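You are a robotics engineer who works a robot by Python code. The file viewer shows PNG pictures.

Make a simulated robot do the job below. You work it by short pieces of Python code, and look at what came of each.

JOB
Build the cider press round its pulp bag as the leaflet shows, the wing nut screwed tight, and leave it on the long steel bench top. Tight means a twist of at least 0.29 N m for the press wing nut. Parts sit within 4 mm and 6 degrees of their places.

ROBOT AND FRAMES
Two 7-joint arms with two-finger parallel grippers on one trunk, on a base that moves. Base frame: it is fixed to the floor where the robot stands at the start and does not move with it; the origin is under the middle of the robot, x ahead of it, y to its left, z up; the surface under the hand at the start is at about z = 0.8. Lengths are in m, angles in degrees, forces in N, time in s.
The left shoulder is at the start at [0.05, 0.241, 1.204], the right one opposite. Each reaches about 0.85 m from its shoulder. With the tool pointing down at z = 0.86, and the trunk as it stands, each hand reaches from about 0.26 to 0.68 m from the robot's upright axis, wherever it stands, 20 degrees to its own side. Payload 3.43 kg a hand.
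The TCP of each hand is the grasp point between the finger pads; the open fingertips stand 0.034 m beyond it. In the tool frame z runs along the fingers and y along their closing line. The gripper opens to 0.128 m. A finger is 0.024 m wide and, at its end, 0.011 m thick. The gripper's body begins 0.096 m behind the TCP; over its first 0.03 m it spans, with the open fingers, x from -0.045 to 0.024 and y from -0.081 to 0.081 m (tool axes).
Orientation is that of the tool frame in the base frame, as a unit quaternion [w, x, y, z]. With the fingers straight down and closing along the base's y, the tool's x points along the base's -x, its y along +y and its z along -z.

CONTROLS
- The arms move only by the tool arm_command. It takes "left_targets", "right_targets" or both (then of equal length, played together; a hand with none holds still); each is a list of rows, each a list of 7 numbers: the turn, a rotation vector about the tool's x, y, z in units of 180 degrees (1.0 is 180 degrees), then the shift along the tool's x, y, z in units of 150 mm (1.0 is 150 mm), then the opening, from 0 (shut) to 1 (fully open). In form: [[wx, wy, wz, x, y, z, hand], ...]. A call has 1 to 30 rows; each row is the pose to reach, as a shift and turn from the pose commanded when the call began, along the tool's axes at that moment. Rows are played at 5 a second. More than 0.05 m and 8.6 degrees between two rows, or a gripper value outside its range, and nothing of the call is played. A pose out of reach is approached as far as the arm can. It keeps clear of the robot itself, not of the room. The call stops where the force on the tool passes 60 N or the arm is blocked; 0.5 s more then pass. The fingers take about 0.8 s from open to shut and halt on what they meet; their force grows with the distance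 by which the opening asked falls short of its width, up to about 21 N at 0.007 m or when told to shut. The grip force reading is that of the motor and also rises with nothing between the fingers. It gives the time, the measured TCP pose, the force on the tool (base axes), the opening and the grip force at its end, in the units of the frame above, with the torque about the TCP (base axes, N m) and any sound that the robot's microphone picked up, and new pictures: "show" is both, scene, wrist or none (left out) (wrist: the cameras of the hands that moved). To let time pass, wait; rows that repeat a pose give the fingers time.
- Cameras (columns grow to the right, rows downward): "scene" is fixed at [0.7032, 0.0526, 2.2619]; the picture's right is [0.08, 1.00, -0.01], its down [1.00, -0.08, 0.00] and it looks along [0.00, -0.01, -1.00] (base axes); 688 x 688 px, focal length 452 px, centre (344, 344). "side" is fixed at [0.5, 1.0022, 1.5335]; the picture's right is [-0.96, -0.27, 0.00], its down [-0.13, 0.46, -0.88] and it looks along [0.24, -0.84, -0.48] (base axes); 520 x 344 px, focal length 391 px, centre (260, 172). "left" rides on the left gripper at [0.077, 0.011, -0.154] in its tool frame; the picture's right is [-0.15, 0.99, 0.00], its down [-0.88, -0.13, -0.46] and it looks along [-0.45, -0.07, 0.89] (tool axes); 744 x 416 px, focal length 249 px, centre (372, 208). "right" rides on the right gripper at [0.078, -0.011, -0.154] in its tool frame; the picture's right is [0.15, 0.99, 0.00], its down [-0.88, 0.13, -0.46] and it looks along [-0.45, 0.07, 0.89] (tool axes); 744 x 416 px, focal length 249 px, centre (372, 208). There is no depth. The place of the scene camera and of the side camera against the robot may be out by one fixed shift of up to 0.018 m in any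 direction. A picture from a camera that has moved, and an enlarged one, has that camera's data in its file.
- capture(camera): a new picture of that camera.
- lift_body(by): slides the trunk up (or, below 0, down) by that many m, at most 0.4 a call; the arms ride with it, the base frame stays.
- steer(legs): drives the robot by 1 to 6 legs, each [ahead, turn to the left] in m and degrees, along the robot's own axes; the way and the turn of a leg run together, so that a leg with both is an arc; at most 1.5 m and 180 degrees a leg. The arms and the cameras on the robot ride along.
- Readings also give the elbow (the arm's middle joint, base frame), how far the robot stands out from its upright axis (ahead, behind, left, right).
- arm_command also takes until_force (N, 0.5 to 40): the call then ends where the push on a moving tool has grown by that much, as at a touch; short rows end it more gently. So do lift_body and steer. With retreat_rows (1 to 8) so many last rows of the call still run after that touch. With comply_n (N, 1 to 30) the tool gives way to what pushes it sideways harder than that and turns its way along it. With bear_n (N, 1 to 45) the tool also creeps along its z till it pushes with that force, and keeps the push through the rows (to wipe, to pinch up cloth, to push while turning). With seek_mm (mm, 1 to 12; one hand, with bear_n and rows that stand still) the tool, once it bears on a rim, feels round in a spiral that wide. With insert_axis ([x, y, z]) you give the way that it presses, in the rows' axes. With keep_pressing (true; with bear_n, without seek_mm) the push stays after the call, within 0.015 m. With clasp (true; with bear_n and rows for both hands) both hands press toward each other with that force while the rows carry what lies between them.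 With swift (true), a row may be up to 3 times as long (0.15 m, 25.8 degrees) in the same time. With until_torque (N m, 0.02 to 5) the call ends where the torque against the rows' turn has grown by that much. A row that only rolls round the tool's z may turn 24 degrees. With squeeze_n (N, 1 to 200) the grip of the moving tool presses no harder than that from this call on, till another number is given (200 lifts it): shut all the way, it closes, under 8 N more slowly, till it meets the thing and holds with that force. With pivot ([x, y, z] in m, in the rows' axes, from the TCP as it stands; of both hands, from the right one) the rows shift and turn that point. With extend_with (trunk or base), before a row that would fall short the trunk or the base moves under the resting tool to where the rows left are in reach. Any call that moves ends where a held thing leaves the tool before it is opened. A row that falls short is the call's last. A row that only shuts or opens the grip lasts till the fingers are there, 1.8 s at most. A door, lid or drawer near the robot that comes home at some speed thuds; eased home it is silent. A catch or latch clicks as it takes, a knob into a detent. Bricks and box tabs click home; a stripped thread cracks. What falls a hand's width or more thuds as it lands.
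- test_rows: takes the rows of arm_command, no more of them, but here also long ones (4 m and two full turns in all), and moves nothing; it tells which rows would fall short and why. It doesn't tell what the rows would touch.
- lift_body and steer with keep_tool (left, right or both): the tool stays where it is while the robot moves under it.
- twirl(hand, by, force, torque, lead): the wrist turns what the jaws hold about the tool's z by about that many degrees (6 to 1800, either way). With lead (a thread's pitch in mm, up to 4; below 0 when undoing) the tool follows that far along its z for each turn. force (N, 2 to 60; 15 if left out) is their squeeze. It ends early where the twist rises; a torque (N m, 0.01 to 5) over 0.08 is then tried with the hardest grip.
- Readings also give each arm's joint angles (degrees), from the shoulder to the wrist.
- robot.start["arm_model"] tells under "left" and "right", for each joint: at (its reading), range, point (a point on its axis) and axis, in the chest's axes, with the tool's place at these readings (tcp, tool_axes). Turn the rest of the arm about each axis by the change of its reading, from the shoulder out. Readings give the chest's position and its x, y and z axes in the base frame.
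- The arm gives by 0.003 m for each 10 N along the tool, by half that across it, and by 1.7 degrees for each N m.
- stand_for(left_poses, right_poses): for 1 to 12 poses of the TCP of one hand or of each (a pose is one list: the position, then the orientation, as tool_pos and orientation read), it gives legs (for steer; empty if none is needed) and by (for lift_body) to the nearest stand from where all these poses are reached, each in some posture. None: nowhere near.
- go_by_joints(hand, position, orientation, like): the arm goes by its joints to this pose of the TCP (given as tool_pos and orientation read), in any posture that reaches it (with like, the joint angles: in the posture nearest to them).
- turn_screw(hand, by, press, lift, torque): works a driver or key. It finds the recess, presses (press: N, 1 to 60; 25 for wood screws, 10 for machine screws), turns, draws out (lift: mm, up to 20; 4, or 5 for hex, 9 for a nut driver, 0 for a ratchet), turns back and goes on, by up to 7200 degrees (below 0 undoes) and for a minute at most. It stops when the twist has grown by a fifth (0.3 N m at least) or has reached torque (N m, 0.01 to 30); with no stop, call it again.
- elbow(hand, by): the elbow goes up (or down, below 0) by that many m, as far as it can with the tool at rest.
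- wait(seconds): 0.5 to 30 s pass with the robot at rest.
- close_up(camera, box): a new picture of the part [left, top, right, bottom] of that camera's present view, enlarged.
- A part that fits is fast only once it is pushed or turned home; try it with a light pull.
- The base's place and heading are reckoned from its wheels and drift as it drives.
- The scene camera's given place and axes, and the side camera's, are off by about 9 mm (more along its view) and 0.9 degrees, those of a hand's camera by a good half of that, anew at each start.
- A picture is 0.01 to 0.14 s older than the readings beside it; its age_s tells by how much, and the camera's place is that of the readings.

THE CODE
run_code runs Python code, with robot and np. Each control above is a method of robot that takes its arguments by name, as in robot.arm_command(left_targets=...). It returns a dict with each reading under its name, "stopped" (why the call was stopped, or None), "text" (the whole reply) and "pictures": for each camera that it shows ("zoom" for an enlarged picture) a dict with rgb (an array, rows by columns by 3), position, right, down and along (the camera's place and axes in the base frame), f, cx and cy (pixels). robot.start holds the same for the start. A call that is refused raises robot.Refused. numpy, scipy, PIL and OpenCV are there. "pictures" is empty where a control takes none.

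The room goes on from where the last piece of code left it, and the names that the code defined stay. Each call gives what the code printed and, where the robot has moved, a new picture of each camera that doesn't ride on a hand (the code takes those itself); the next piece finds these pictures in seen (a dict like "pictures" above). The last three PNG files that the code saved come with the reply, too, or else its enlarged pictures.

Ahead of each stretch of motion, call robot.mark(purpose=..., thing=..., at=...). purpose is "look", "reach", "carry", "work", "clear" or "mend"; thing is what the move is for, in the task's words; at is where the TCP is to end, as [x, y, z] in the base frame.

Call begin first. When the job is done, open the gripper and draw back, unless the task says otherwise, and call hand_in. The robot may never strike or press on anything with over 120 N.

Request:
begin()

```text
The code runs in /workdir/runs/start0.
t: 0.0
left_tool_pos: [0.4262, 0.1077, 1.184]
left_orientation: [0.0, -0.001, 1.0, -0.001]
left_wrist_force: [0.3, -0.3, 0.0]
left_torque: [-0.02, -0.03, -0.01]
left_gripper_width: 0.1282
left_finger_force: 0.1
left_joint angles: [115.3, 27.7, -84.0, 91.5, 113.8, -106.3, 68.7]
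left_elbow: [0.3055, 0.3679, 1.3264]
right_tool_pos: [0.4627, -0.3082, 1.1529]
right_orientation: [0.0, 0.002, 1.0, 0.0]
right_wrist_force: [-0.3, -0.7, -0.9]
right_torque: [0.02, -0.01, -0.02]
right_gripper_width: 0.128
right_finger_force: 0.0
right_joint angles: [-38.7, 133.5, 50.0, 90.7, 122.5, -91.4, 32.5]
right_elbow: [0.1994, -0.4547, 1.3693]
trunk travel left (down, up): [-0.375, 0.026]
robot x, y, heading: [-0.0017, -0.0023, 0.1]
stands out: [0.509, 0.28, 0.43, 0.529]
chest position: [0.0009, 0.0005, 1.2037]
chest axes: [[1.0, 0.0, 0.0], [0.0, 1.0, 0.0], [0.0, 0.0, 1.0]]
at 0 s; pictures: scene, side
```

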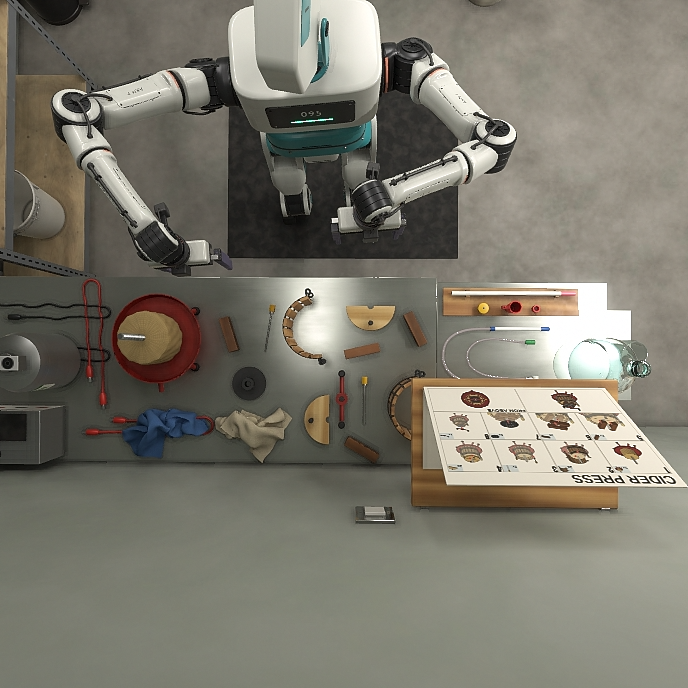

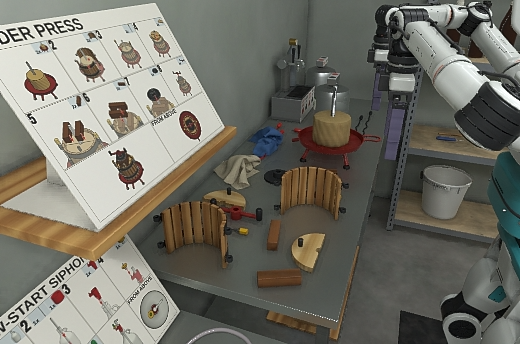

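```python
from PIL import Image
import os
def sv(p,name,rot=0,scale=1):
    im=Image.fromarray(p['rgb'])
    if rot: im=im.rotate(rot,expand=True)
    if scale!=1: im=im.resize((int(im.width*scale),int(im.height*scale)),Image.LANCZOS)
    im.save(name); return im
r=robot.close_up(camera='scene',box=[420,370,688,500])
print(r['text']); print(r['pictures'].keys())
p=r['pictures']['zoom']; print(p['rgb'].shape,{k:v for k,v in p.items() if k!='rgb'})
sv(p,'a.png',180)
r=robot.close_up(camera='side',box=[0,0,240,240])
sv(r['pictures']['zoom'],'b.png')
print(robot.start.keys())
```

```text
2.57 times; it has an f, cx and cy of its own
dict_keys(['zoom'])
(688, 688, 3) {'position': array([0.7032, 0.0526, 2.2619]), 'right': array([ 0.0843,  0.9964, -0.0075]), 'down': array([ 0.9964, -0.0843,  0.0015]), 'along': array([ 8.0e-04, -7.6e-03, -1.0e+00]), 'f': 1161.7, 'cx': -195.1, 'cy': 110.4, 'age_s': 0.02}
dict_keys(['stopped', 'text', 't', 'left_tool_pos', 'left_orientation', 'left_wrist_force', 'left_torque', 'left_gripper_width', 'left_finger_force', 'left_joint angles', 'left_elbow', 'right_tool_pos', 'right_orientation', 'right_wrist_force', 'right_torque', 'right_gripper_width', 'right_finger_force', 'right_joint angles', 'right_elbow', 'trunk travel left (down, up)', 'robot x, y, heading', 'stands out', 'chest position', 'chest axes', 'pictures', 'arm_model'])
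at 0 s; pictures: a.png, b.png
```

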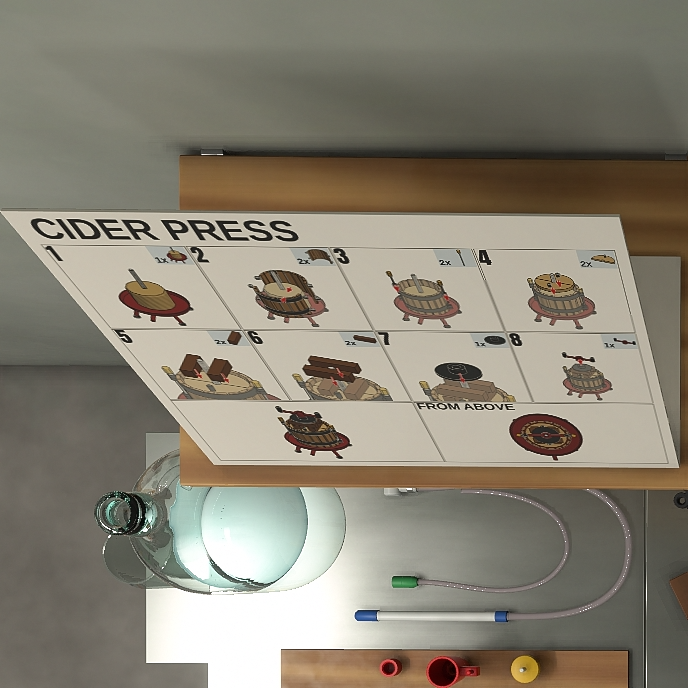

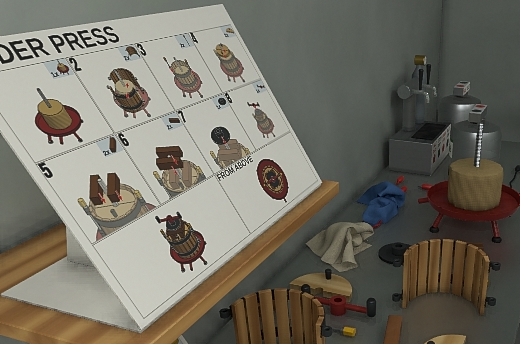

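```python
def zoom(cam,box,name=None,rot=0,scale=1):
    r=robot.close_up(camera=cam,box=box); p=r['pictures']['zoom']
    if name: sv(p,name,rot,scale)
    return p
zoom('scene',[560,400,675,480],'a.png',180,1.5)
zoom('scene',[490,400,605,480],'b.png',180,1.5)
zoom('scene',[425,380,540,475],'c.png',180,1.5)
```

```text
at 0 s; pictures: a.png, b.png, c.png
```

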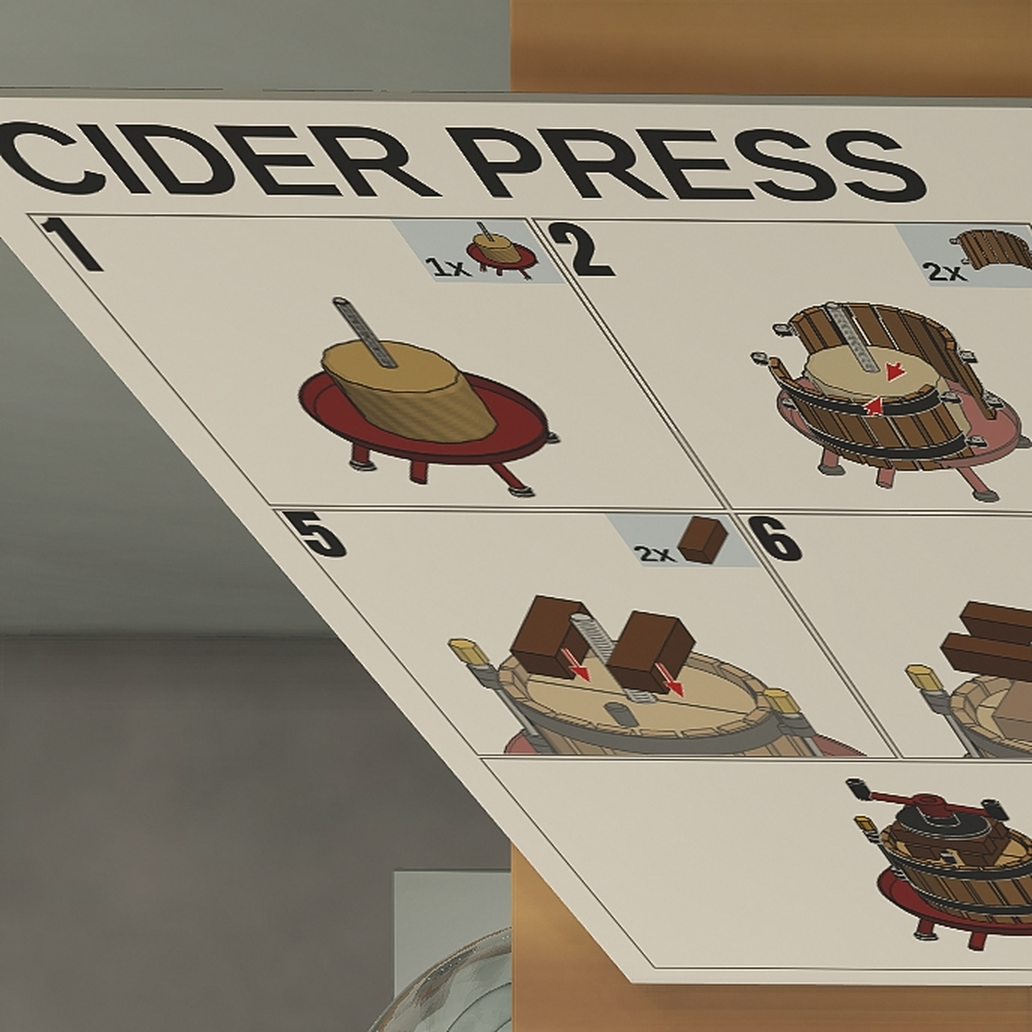

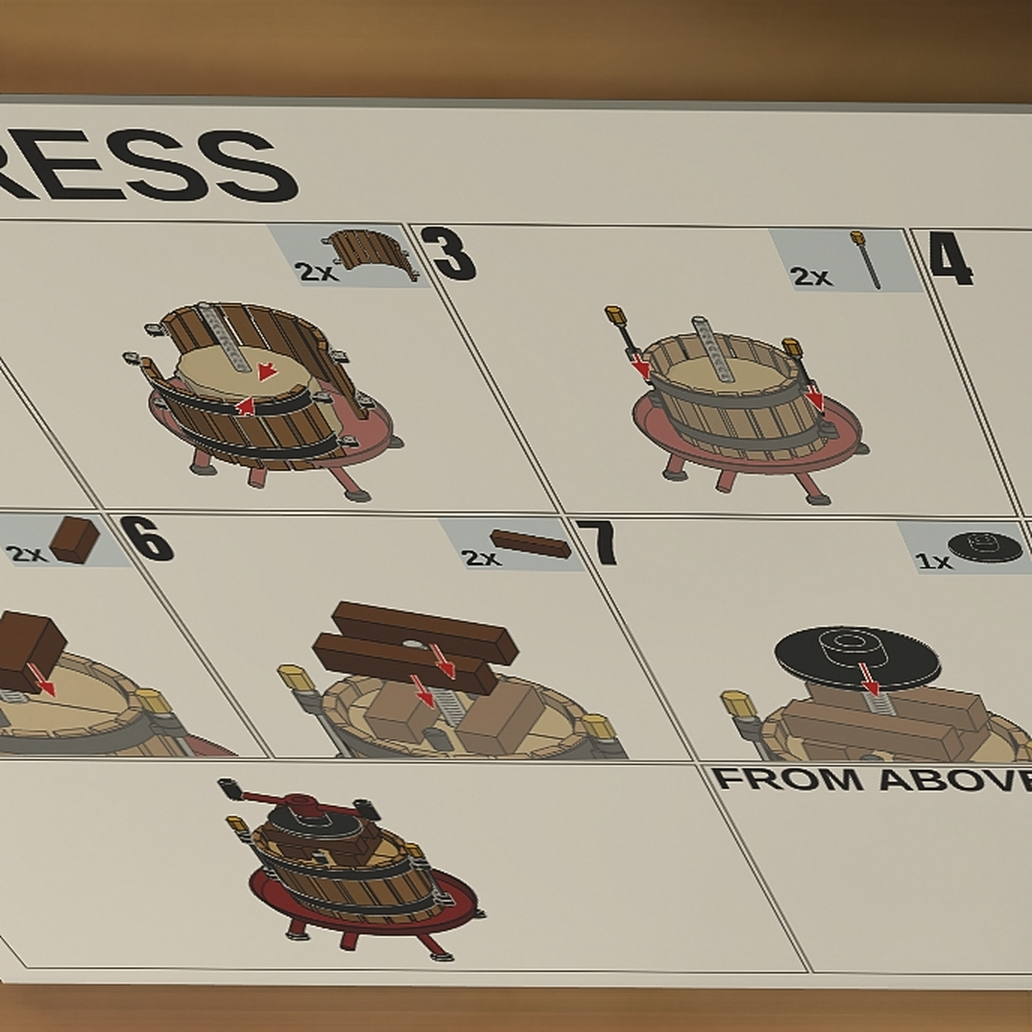

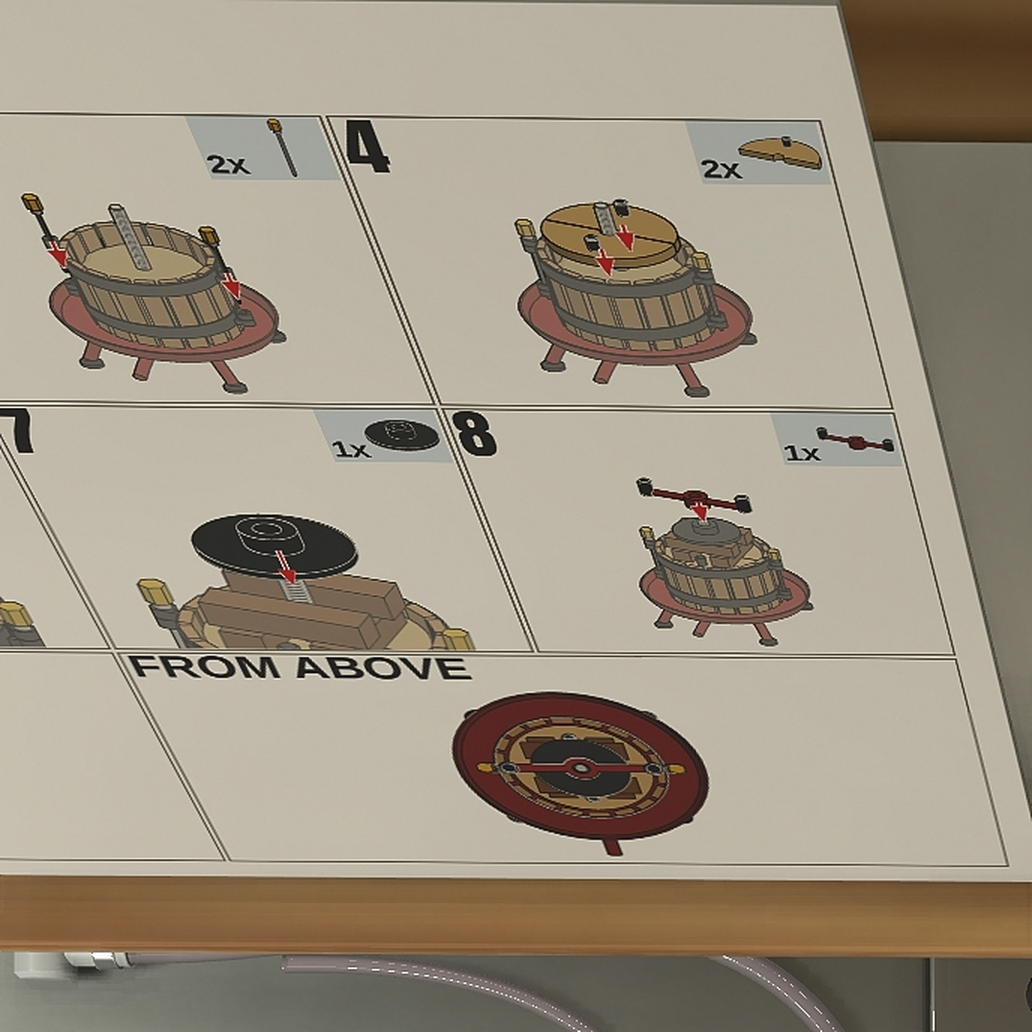

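```python
zoom('scene',[100,280,215,395],'a.png',0,1.5)
zoom('scene',[210,280,340,410],'b.png',0,1.5)
zoom('scene',[295,280,445,470],'c.png',0,1.5)
```

```text
at 0 s; pictures: a.png, b.png, c.png
```

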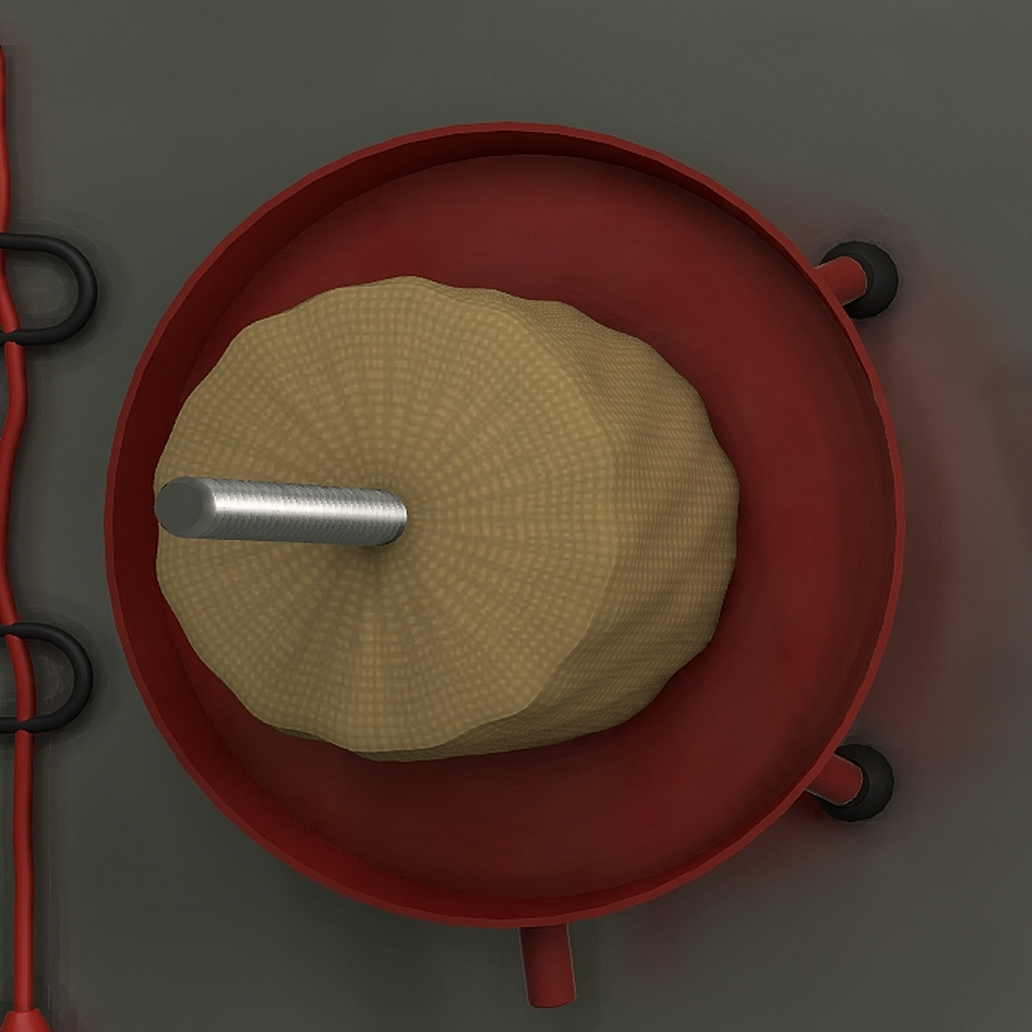

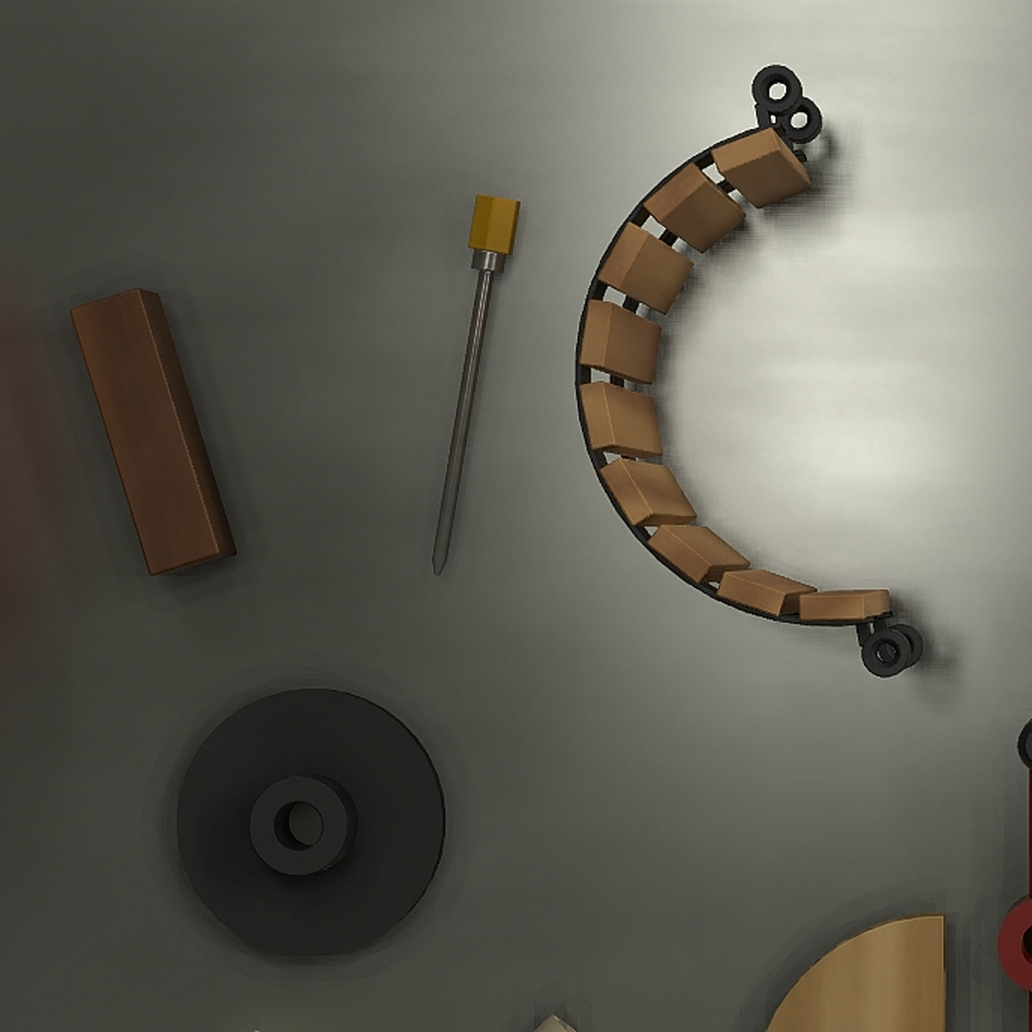

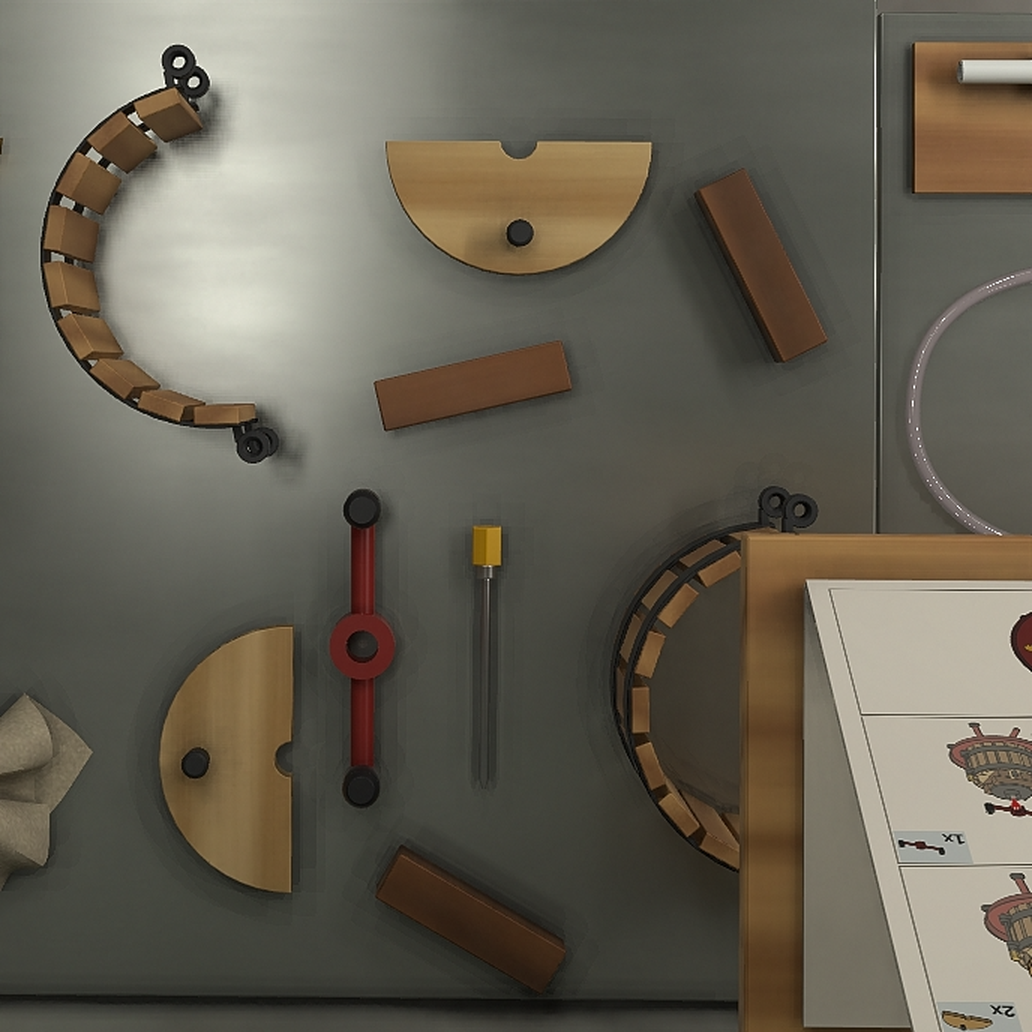

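```python
zoom('side',[280,65,400,185],'a.png',0,2)
zoom('side',[255,155,365,235],'b.png',0,2)
zoom('side',[150,180,280,280],'c.png',0,2)
```

```text
at 0 s; pictures: a.png, b.png, c.png
```

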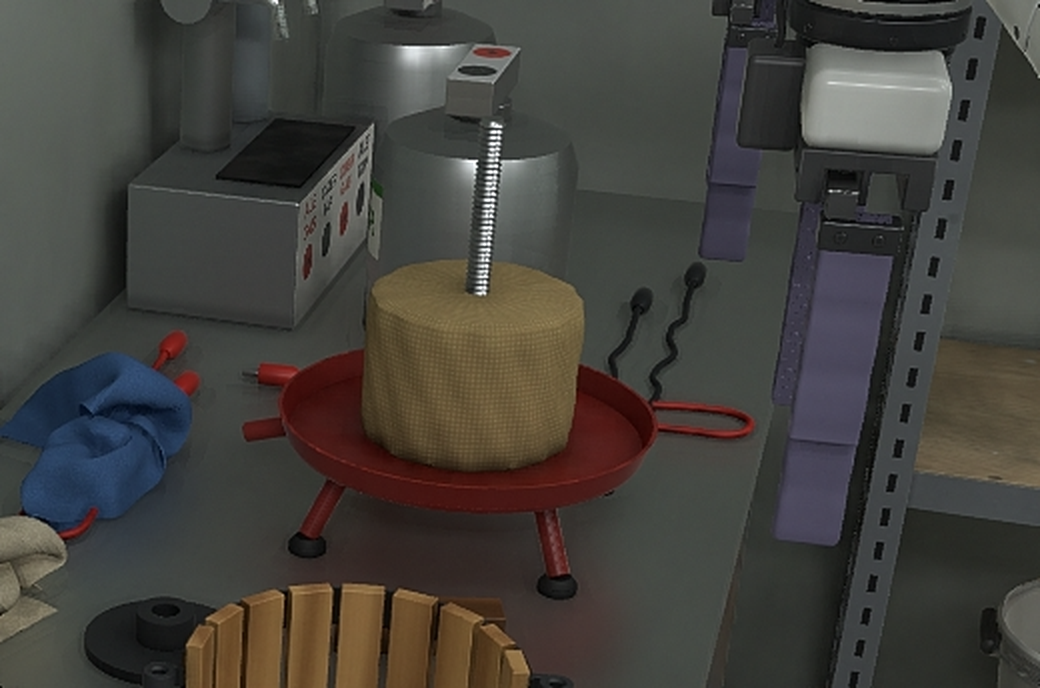

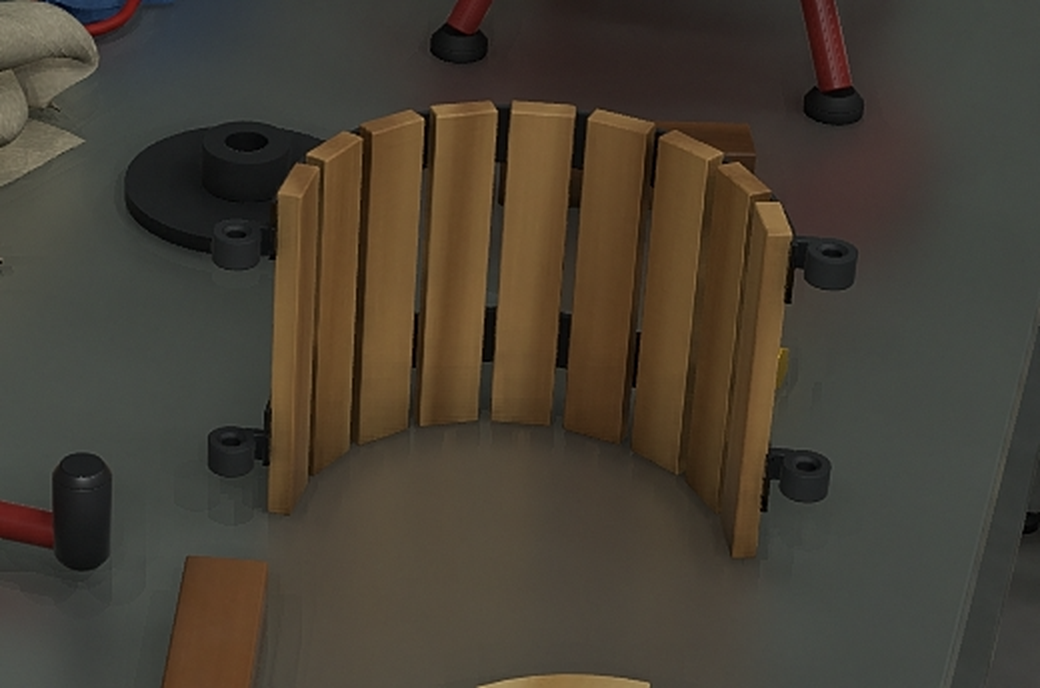

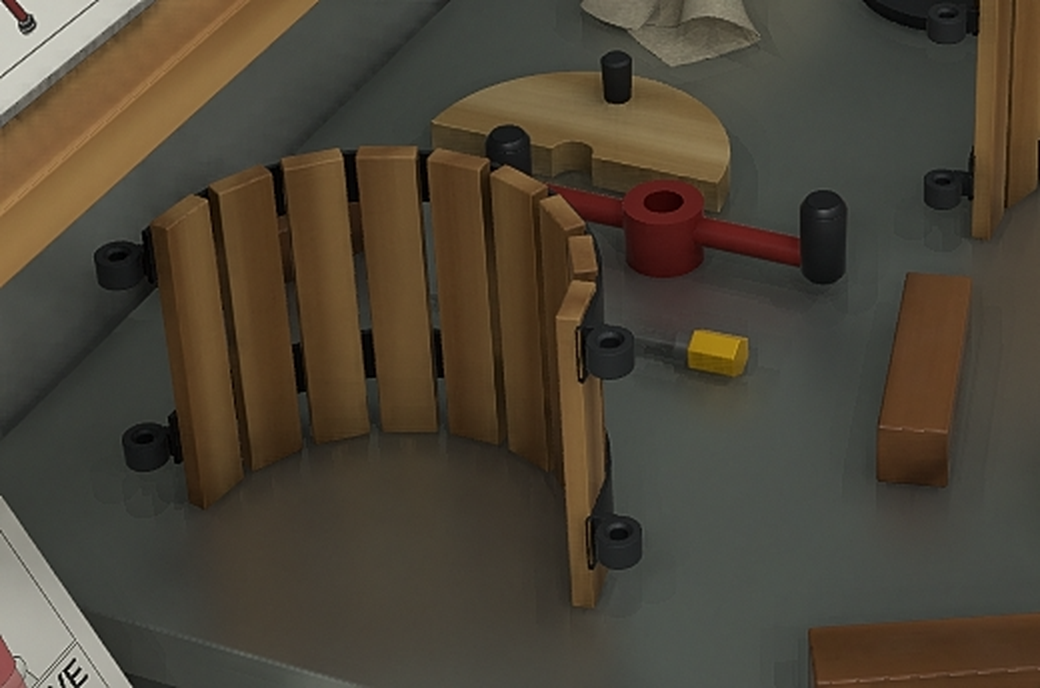

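```python
import cv2
src=np.float32([[672.0,473.65],[448.5,471.5],[427.7,388.5],[602.3,389.7]])
W,Hh=2400,1700
dst=np.float32([[0,0],[W,0],[W,Hh],[0,Hh]])
Hm=cv2.getPerspectiveTransform(dst,src)
def leaf(box,name,sc=1.0):
    x0,y0,x1,y1=box
    c=cv2.perspectiveTransform(np.float32([[[x0,y0],[x1,y0],[x1,y1],[x0,y1]]]),Hm)[0]
    b=[float(c[:,0].min()),float(c[:,1].min()),float(c[:,0].max()),float(c[:,1].max())]
    p=zoom('scene',b)
    k=p['f']/452.6
    A=np.array([[k,0,p['cx']-k*344],[0,k,p['cy']-k*344],[0,0,1]])
    T=np.array([[1/sc,0,x0],[0,1/sc,y0],[0,0,1]])
    im=cv2.warpPerspective(p['rgb'],A@Hm@T,(int((x1-x0)*sc),int((y1-y0)*sc)),flags=cv2.INTER_CUBIC|cv2.WARP_INVERSE_MAP)
    Image.fromarray(im).save(name); return p
print({k:v for k,v in robot.start['pictures']['scene'].items() if k!='rgb'})
print({k:v for k,v in robot.start['pictures']['side'].items() if k!='rgb'})
p=leaf([1500,1100,2100,1700],'a.png',1.8); print(p['f'])
p=leaf([300,1100,900,1700],'b.png',1.8)
p=leaf([0,560,1200,1130],'c.png',1.2)
```

```text
{'position': array([0.7032, 0.0526, 2.2619]), 'right': array([ 0.0843,  0.9964, -0.0075]), 'down': array([ 0.9964, -0.0843,  0.0015]), 'along': array([ 8.0e-04, -7.6e-03, -1.0e+00]), 'f': 452.5, 'cx': 344.0, 'cy': 344.0, 'age_s': 0.02}
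{'position': array([0.5   , 1.0022, 1.5335]), 'right': array([-0.9621, -0.2728,  0.    ]), 'down': array([-0.1309,  0.4615, -0.8774]), 'along': array([ 0.2394, -0.8441, -0.4797]), 'f': 391.2, 'cx': 260.0, 'cy': 172.0, 'age_s': 0.046}
5639.9
at 0 s; pictures: a.png, b.png, c.png
```

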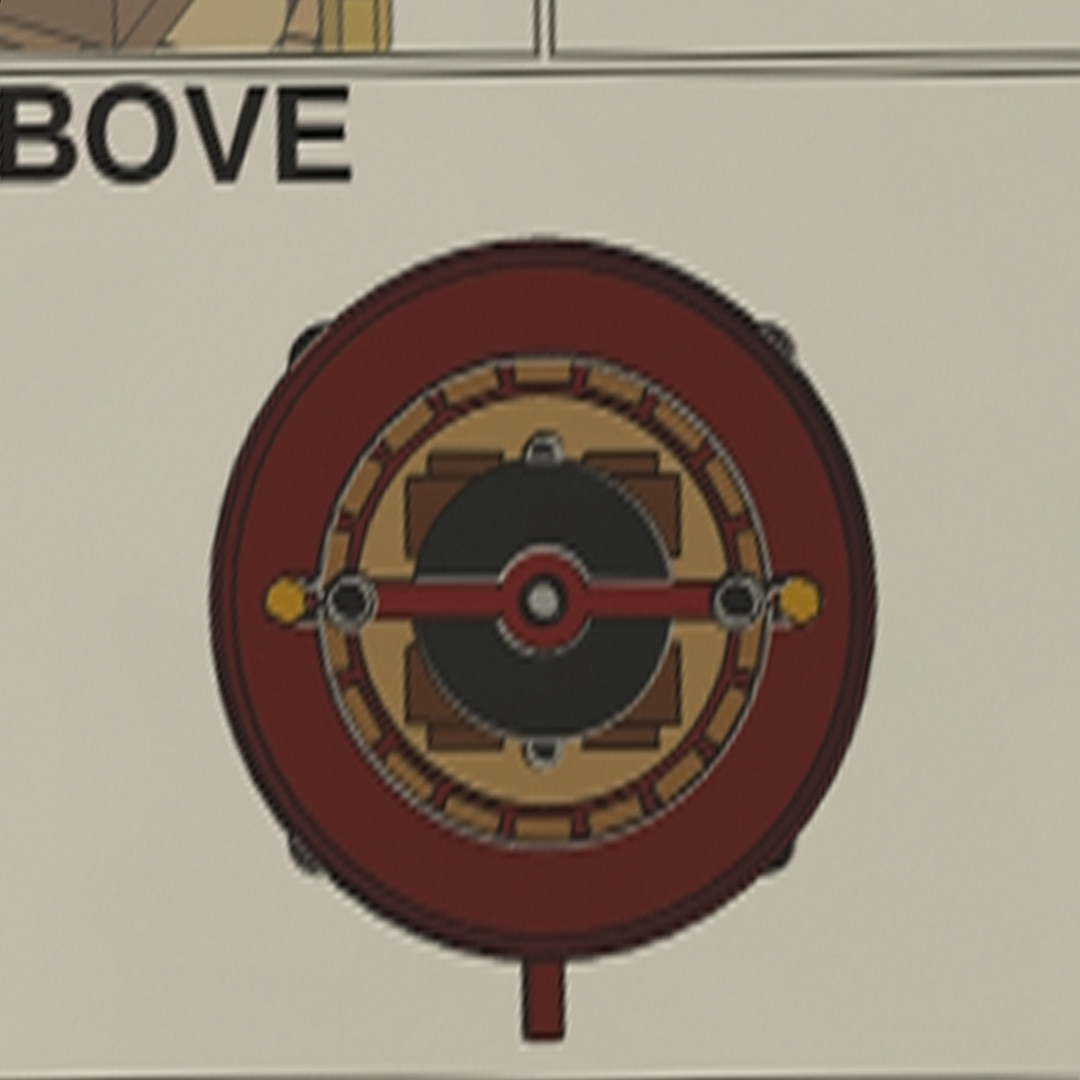

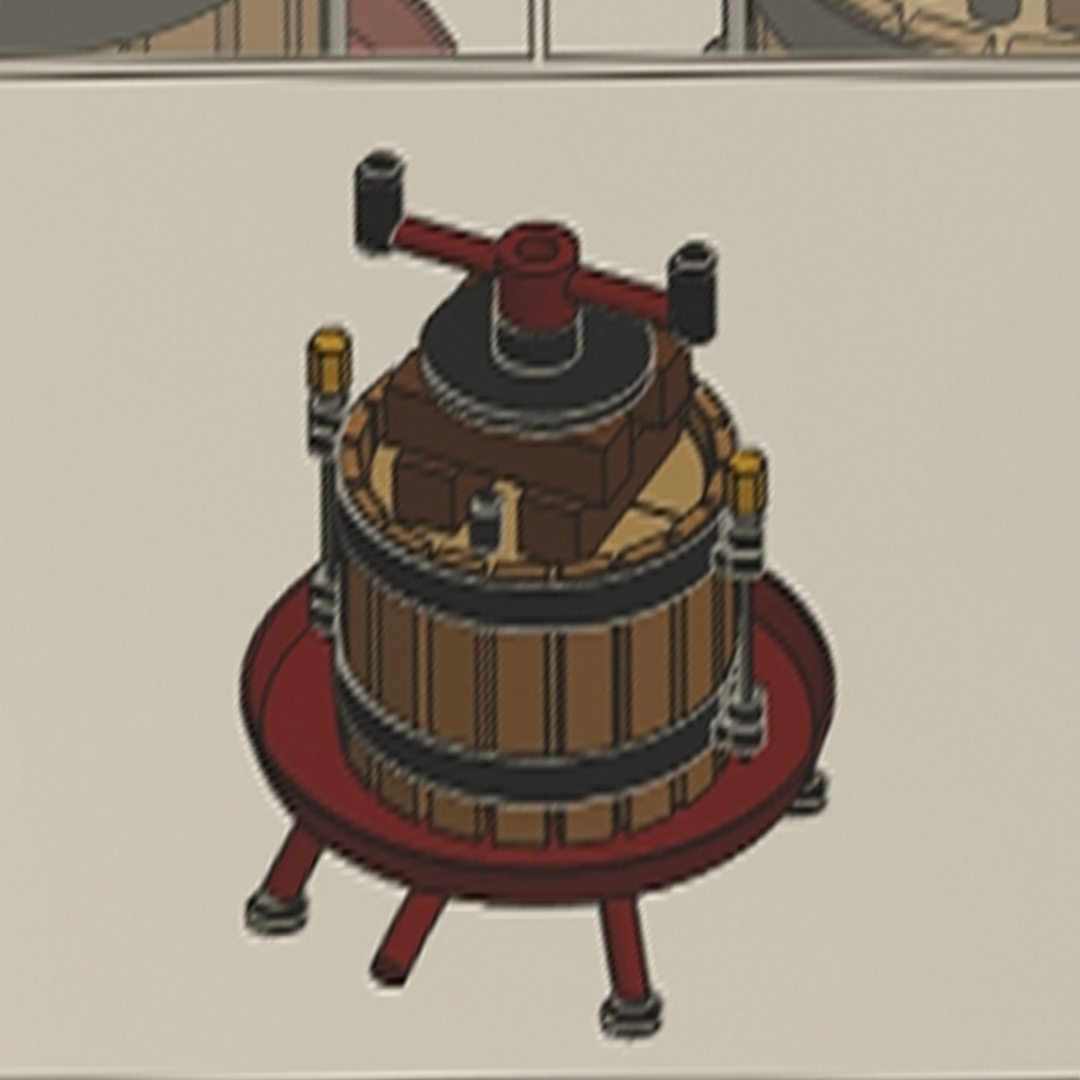

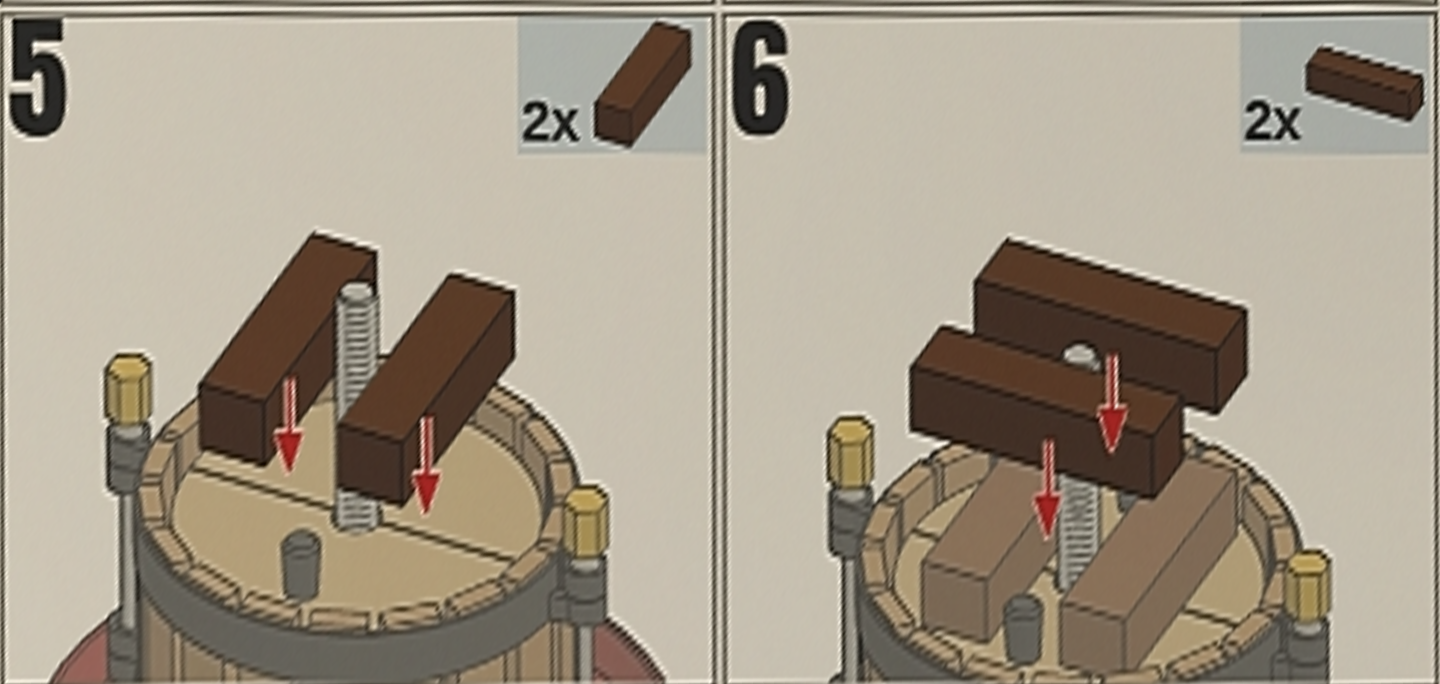

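```python
p=leaf([600,0,1200,560],'a.png',1.8)
p=leaf([1200,0,2400,560],'b.png',1.3)
p=leaf([1200,560,2400,1130],'c.png',1.3)
```

```text
at 0 s; pictures: a.png, b.png, c.png
```

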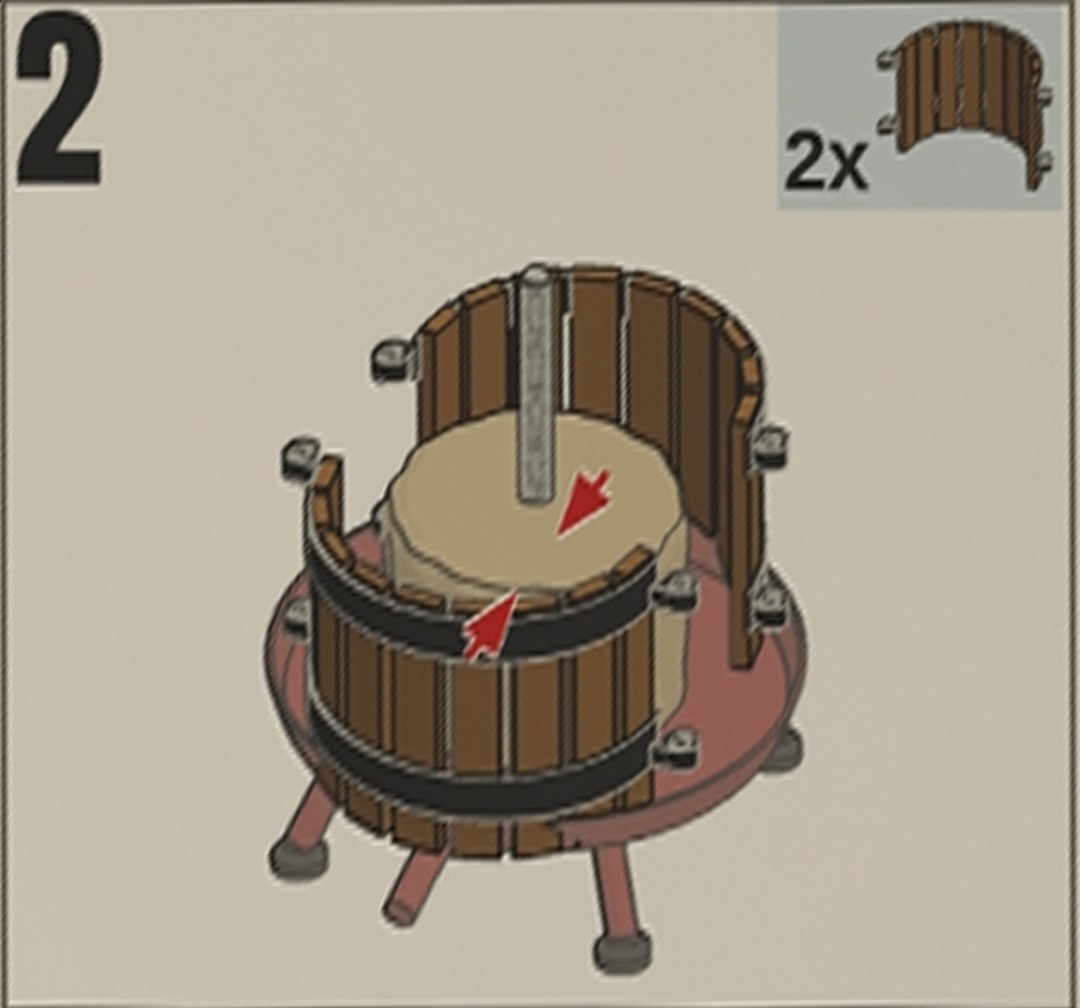

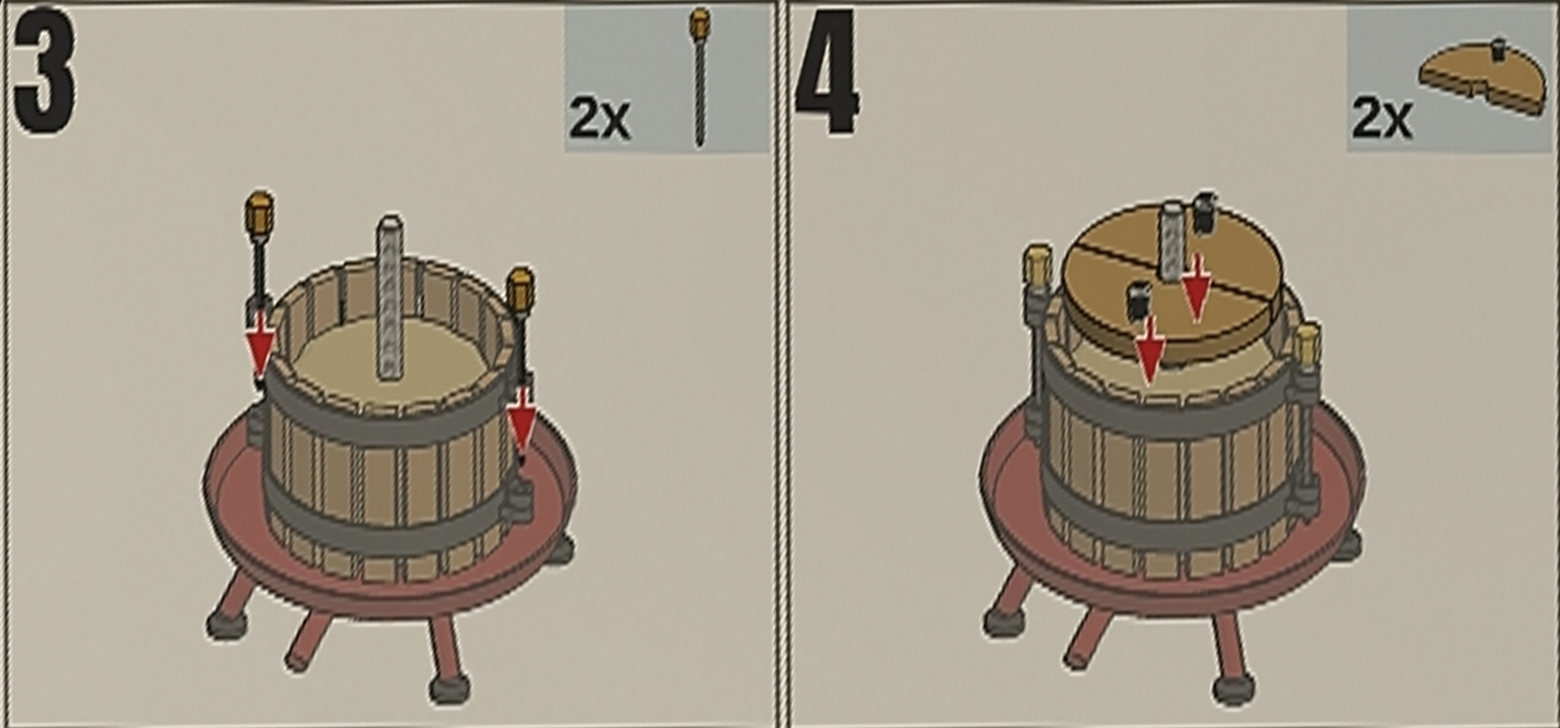

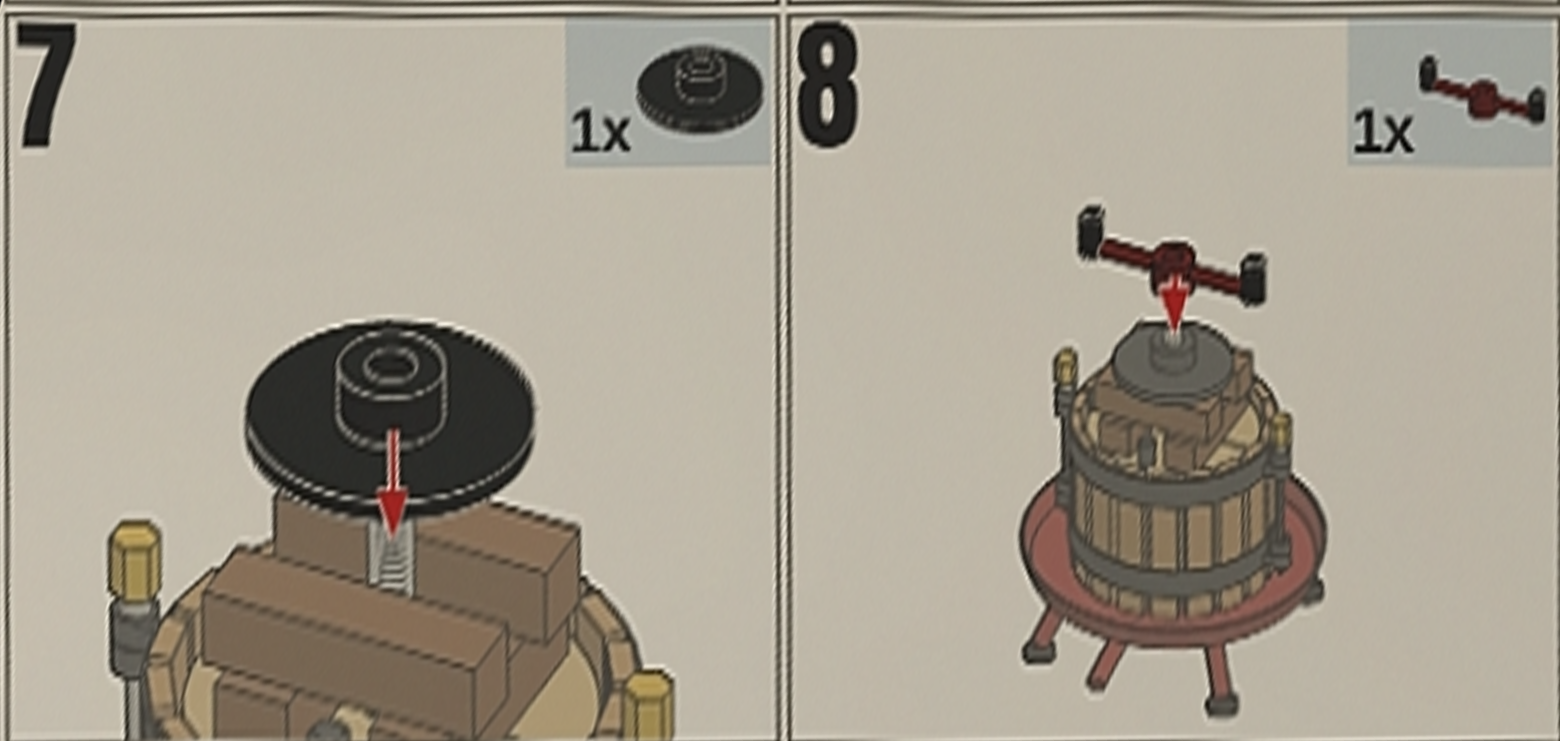

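```python
from scipy.spatial.transform import Rotation as Rot, Slerp
from scipy.optimize import least_squares
from PIL import ImageDraw
P={}
def Z(cam,box,name,sc=None):
    p=dict(robot.close_up(camera=cam,box=box)['pictures']['zoom'])
    return keep(p,cam,name,sc)
def keep(p,cam,name,sc=None):
    p=dict(p)
    if sc is None: sc={'scene':1.5,'side':2,'left':1.5,'right':1.5}[cam]
    im=Image.fromarray(p['rgb']); im=im.resize((int(round(im.width*sc)),int(round(im.height*sc))),Image.LANCZOS)
    p['rgb']=np.array(im); p['f']*=sc; p['cx']*=sc; p['cy']*=sc; p['cam']=cam
    P[name]=p; im.save(name+'.png'); return p
Z('scene',[325,185,415,260],'s_lh')
Z('scene',[150,215,240,290],'s_rh')
Z('side',[370,60,430,170],'d_h')
print(robot.start['arm_model'])
```

```text
{'left': {'at': [115.28, 27.66, -84.01, 91.55, 113.76, -106.29, 68.67], 'range': [[-66.0, 170.0], [-23.0, 147.0], [-147.0, 147.0], [2.0, 144.0], [-164.0, 164.0], [-115.0, 115.0], [-172.0, 172.0]], 'point': [[0.05, 0.1768, 0.0], [0.05, 0.2412, 0.0], [0.1245, 0.2843, 0.0352], [0.3057, 0.3674, 0.1231], [0.3557, 0.2905, 0.1578], [0.4273, 0.1083, 0.2151], [0.4273, 0.1083, 0.1601]], 'axis': [[0.0, -1.0, 0.0], [-0.427, 0.0, 0.9043], [-0.8009, -0.4642, -0.3782], [0.4685, -0.0924, -0.8786], [-0.3511, 0.8931, -0.2812], [-0.9307, -0.3657, 0.0008], [0.0005, 0.001, 1.0]], 'slides': [False, False, False, False, False, False, False], 'tcp': [0.4272, 0.1081, -0.0209], 'tool_axes': [[-1.0, -0.002, 0.0005], [-0.002, 1.0, -0.001], [-0.0005, -0.001, -1.0]]}, 'right': {'at': [-38.7, 133.53, 49.97, 90.7, 122.53, -91.37, 32.52], 'range': [[-66.0, 170.0], [-23.0, 147.0], [-147.0, 147.0], [2.0, 144.0], [-164.0, 164.0], [-115.0, 115.0], [-172.0, 172.0]], 'point': [[0.05, -0.1767, 0.0], [0.05, -0.2411, 0.0], [0.09, -0.3086, 0.05], [0.2005,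 -0.4554, 0.1673], [0.2903, -0.4183, 0.1804], [0.4624, -0.3089, 0.1854], [0.4625, -0.3089, 0.1304]], 'axis': [[0.0, -1.0, 0.0], [-0.7805, 0.0, 0.6252], [0.4306, -0.725, 0.5375], [-0.306, 0.443, 0.8427], [0.8438, 0.5361, 0.0245], [0.5363, -0.844, 0.0004], [0.0007, 0.0, -1.0]], 'slides': [False, False, False, False, False, False, False], 'tcp': [0.4626, -0.3089, -0.0506], 'tool_axes': [[-1.0, 0.0015, -0.0007], [0.0015, 1.0, 0.0], [0.0007, 0.0, -1.0]]}}
at 0 s; pictures: s_lh.png, s_rh.png, d_h.png
```

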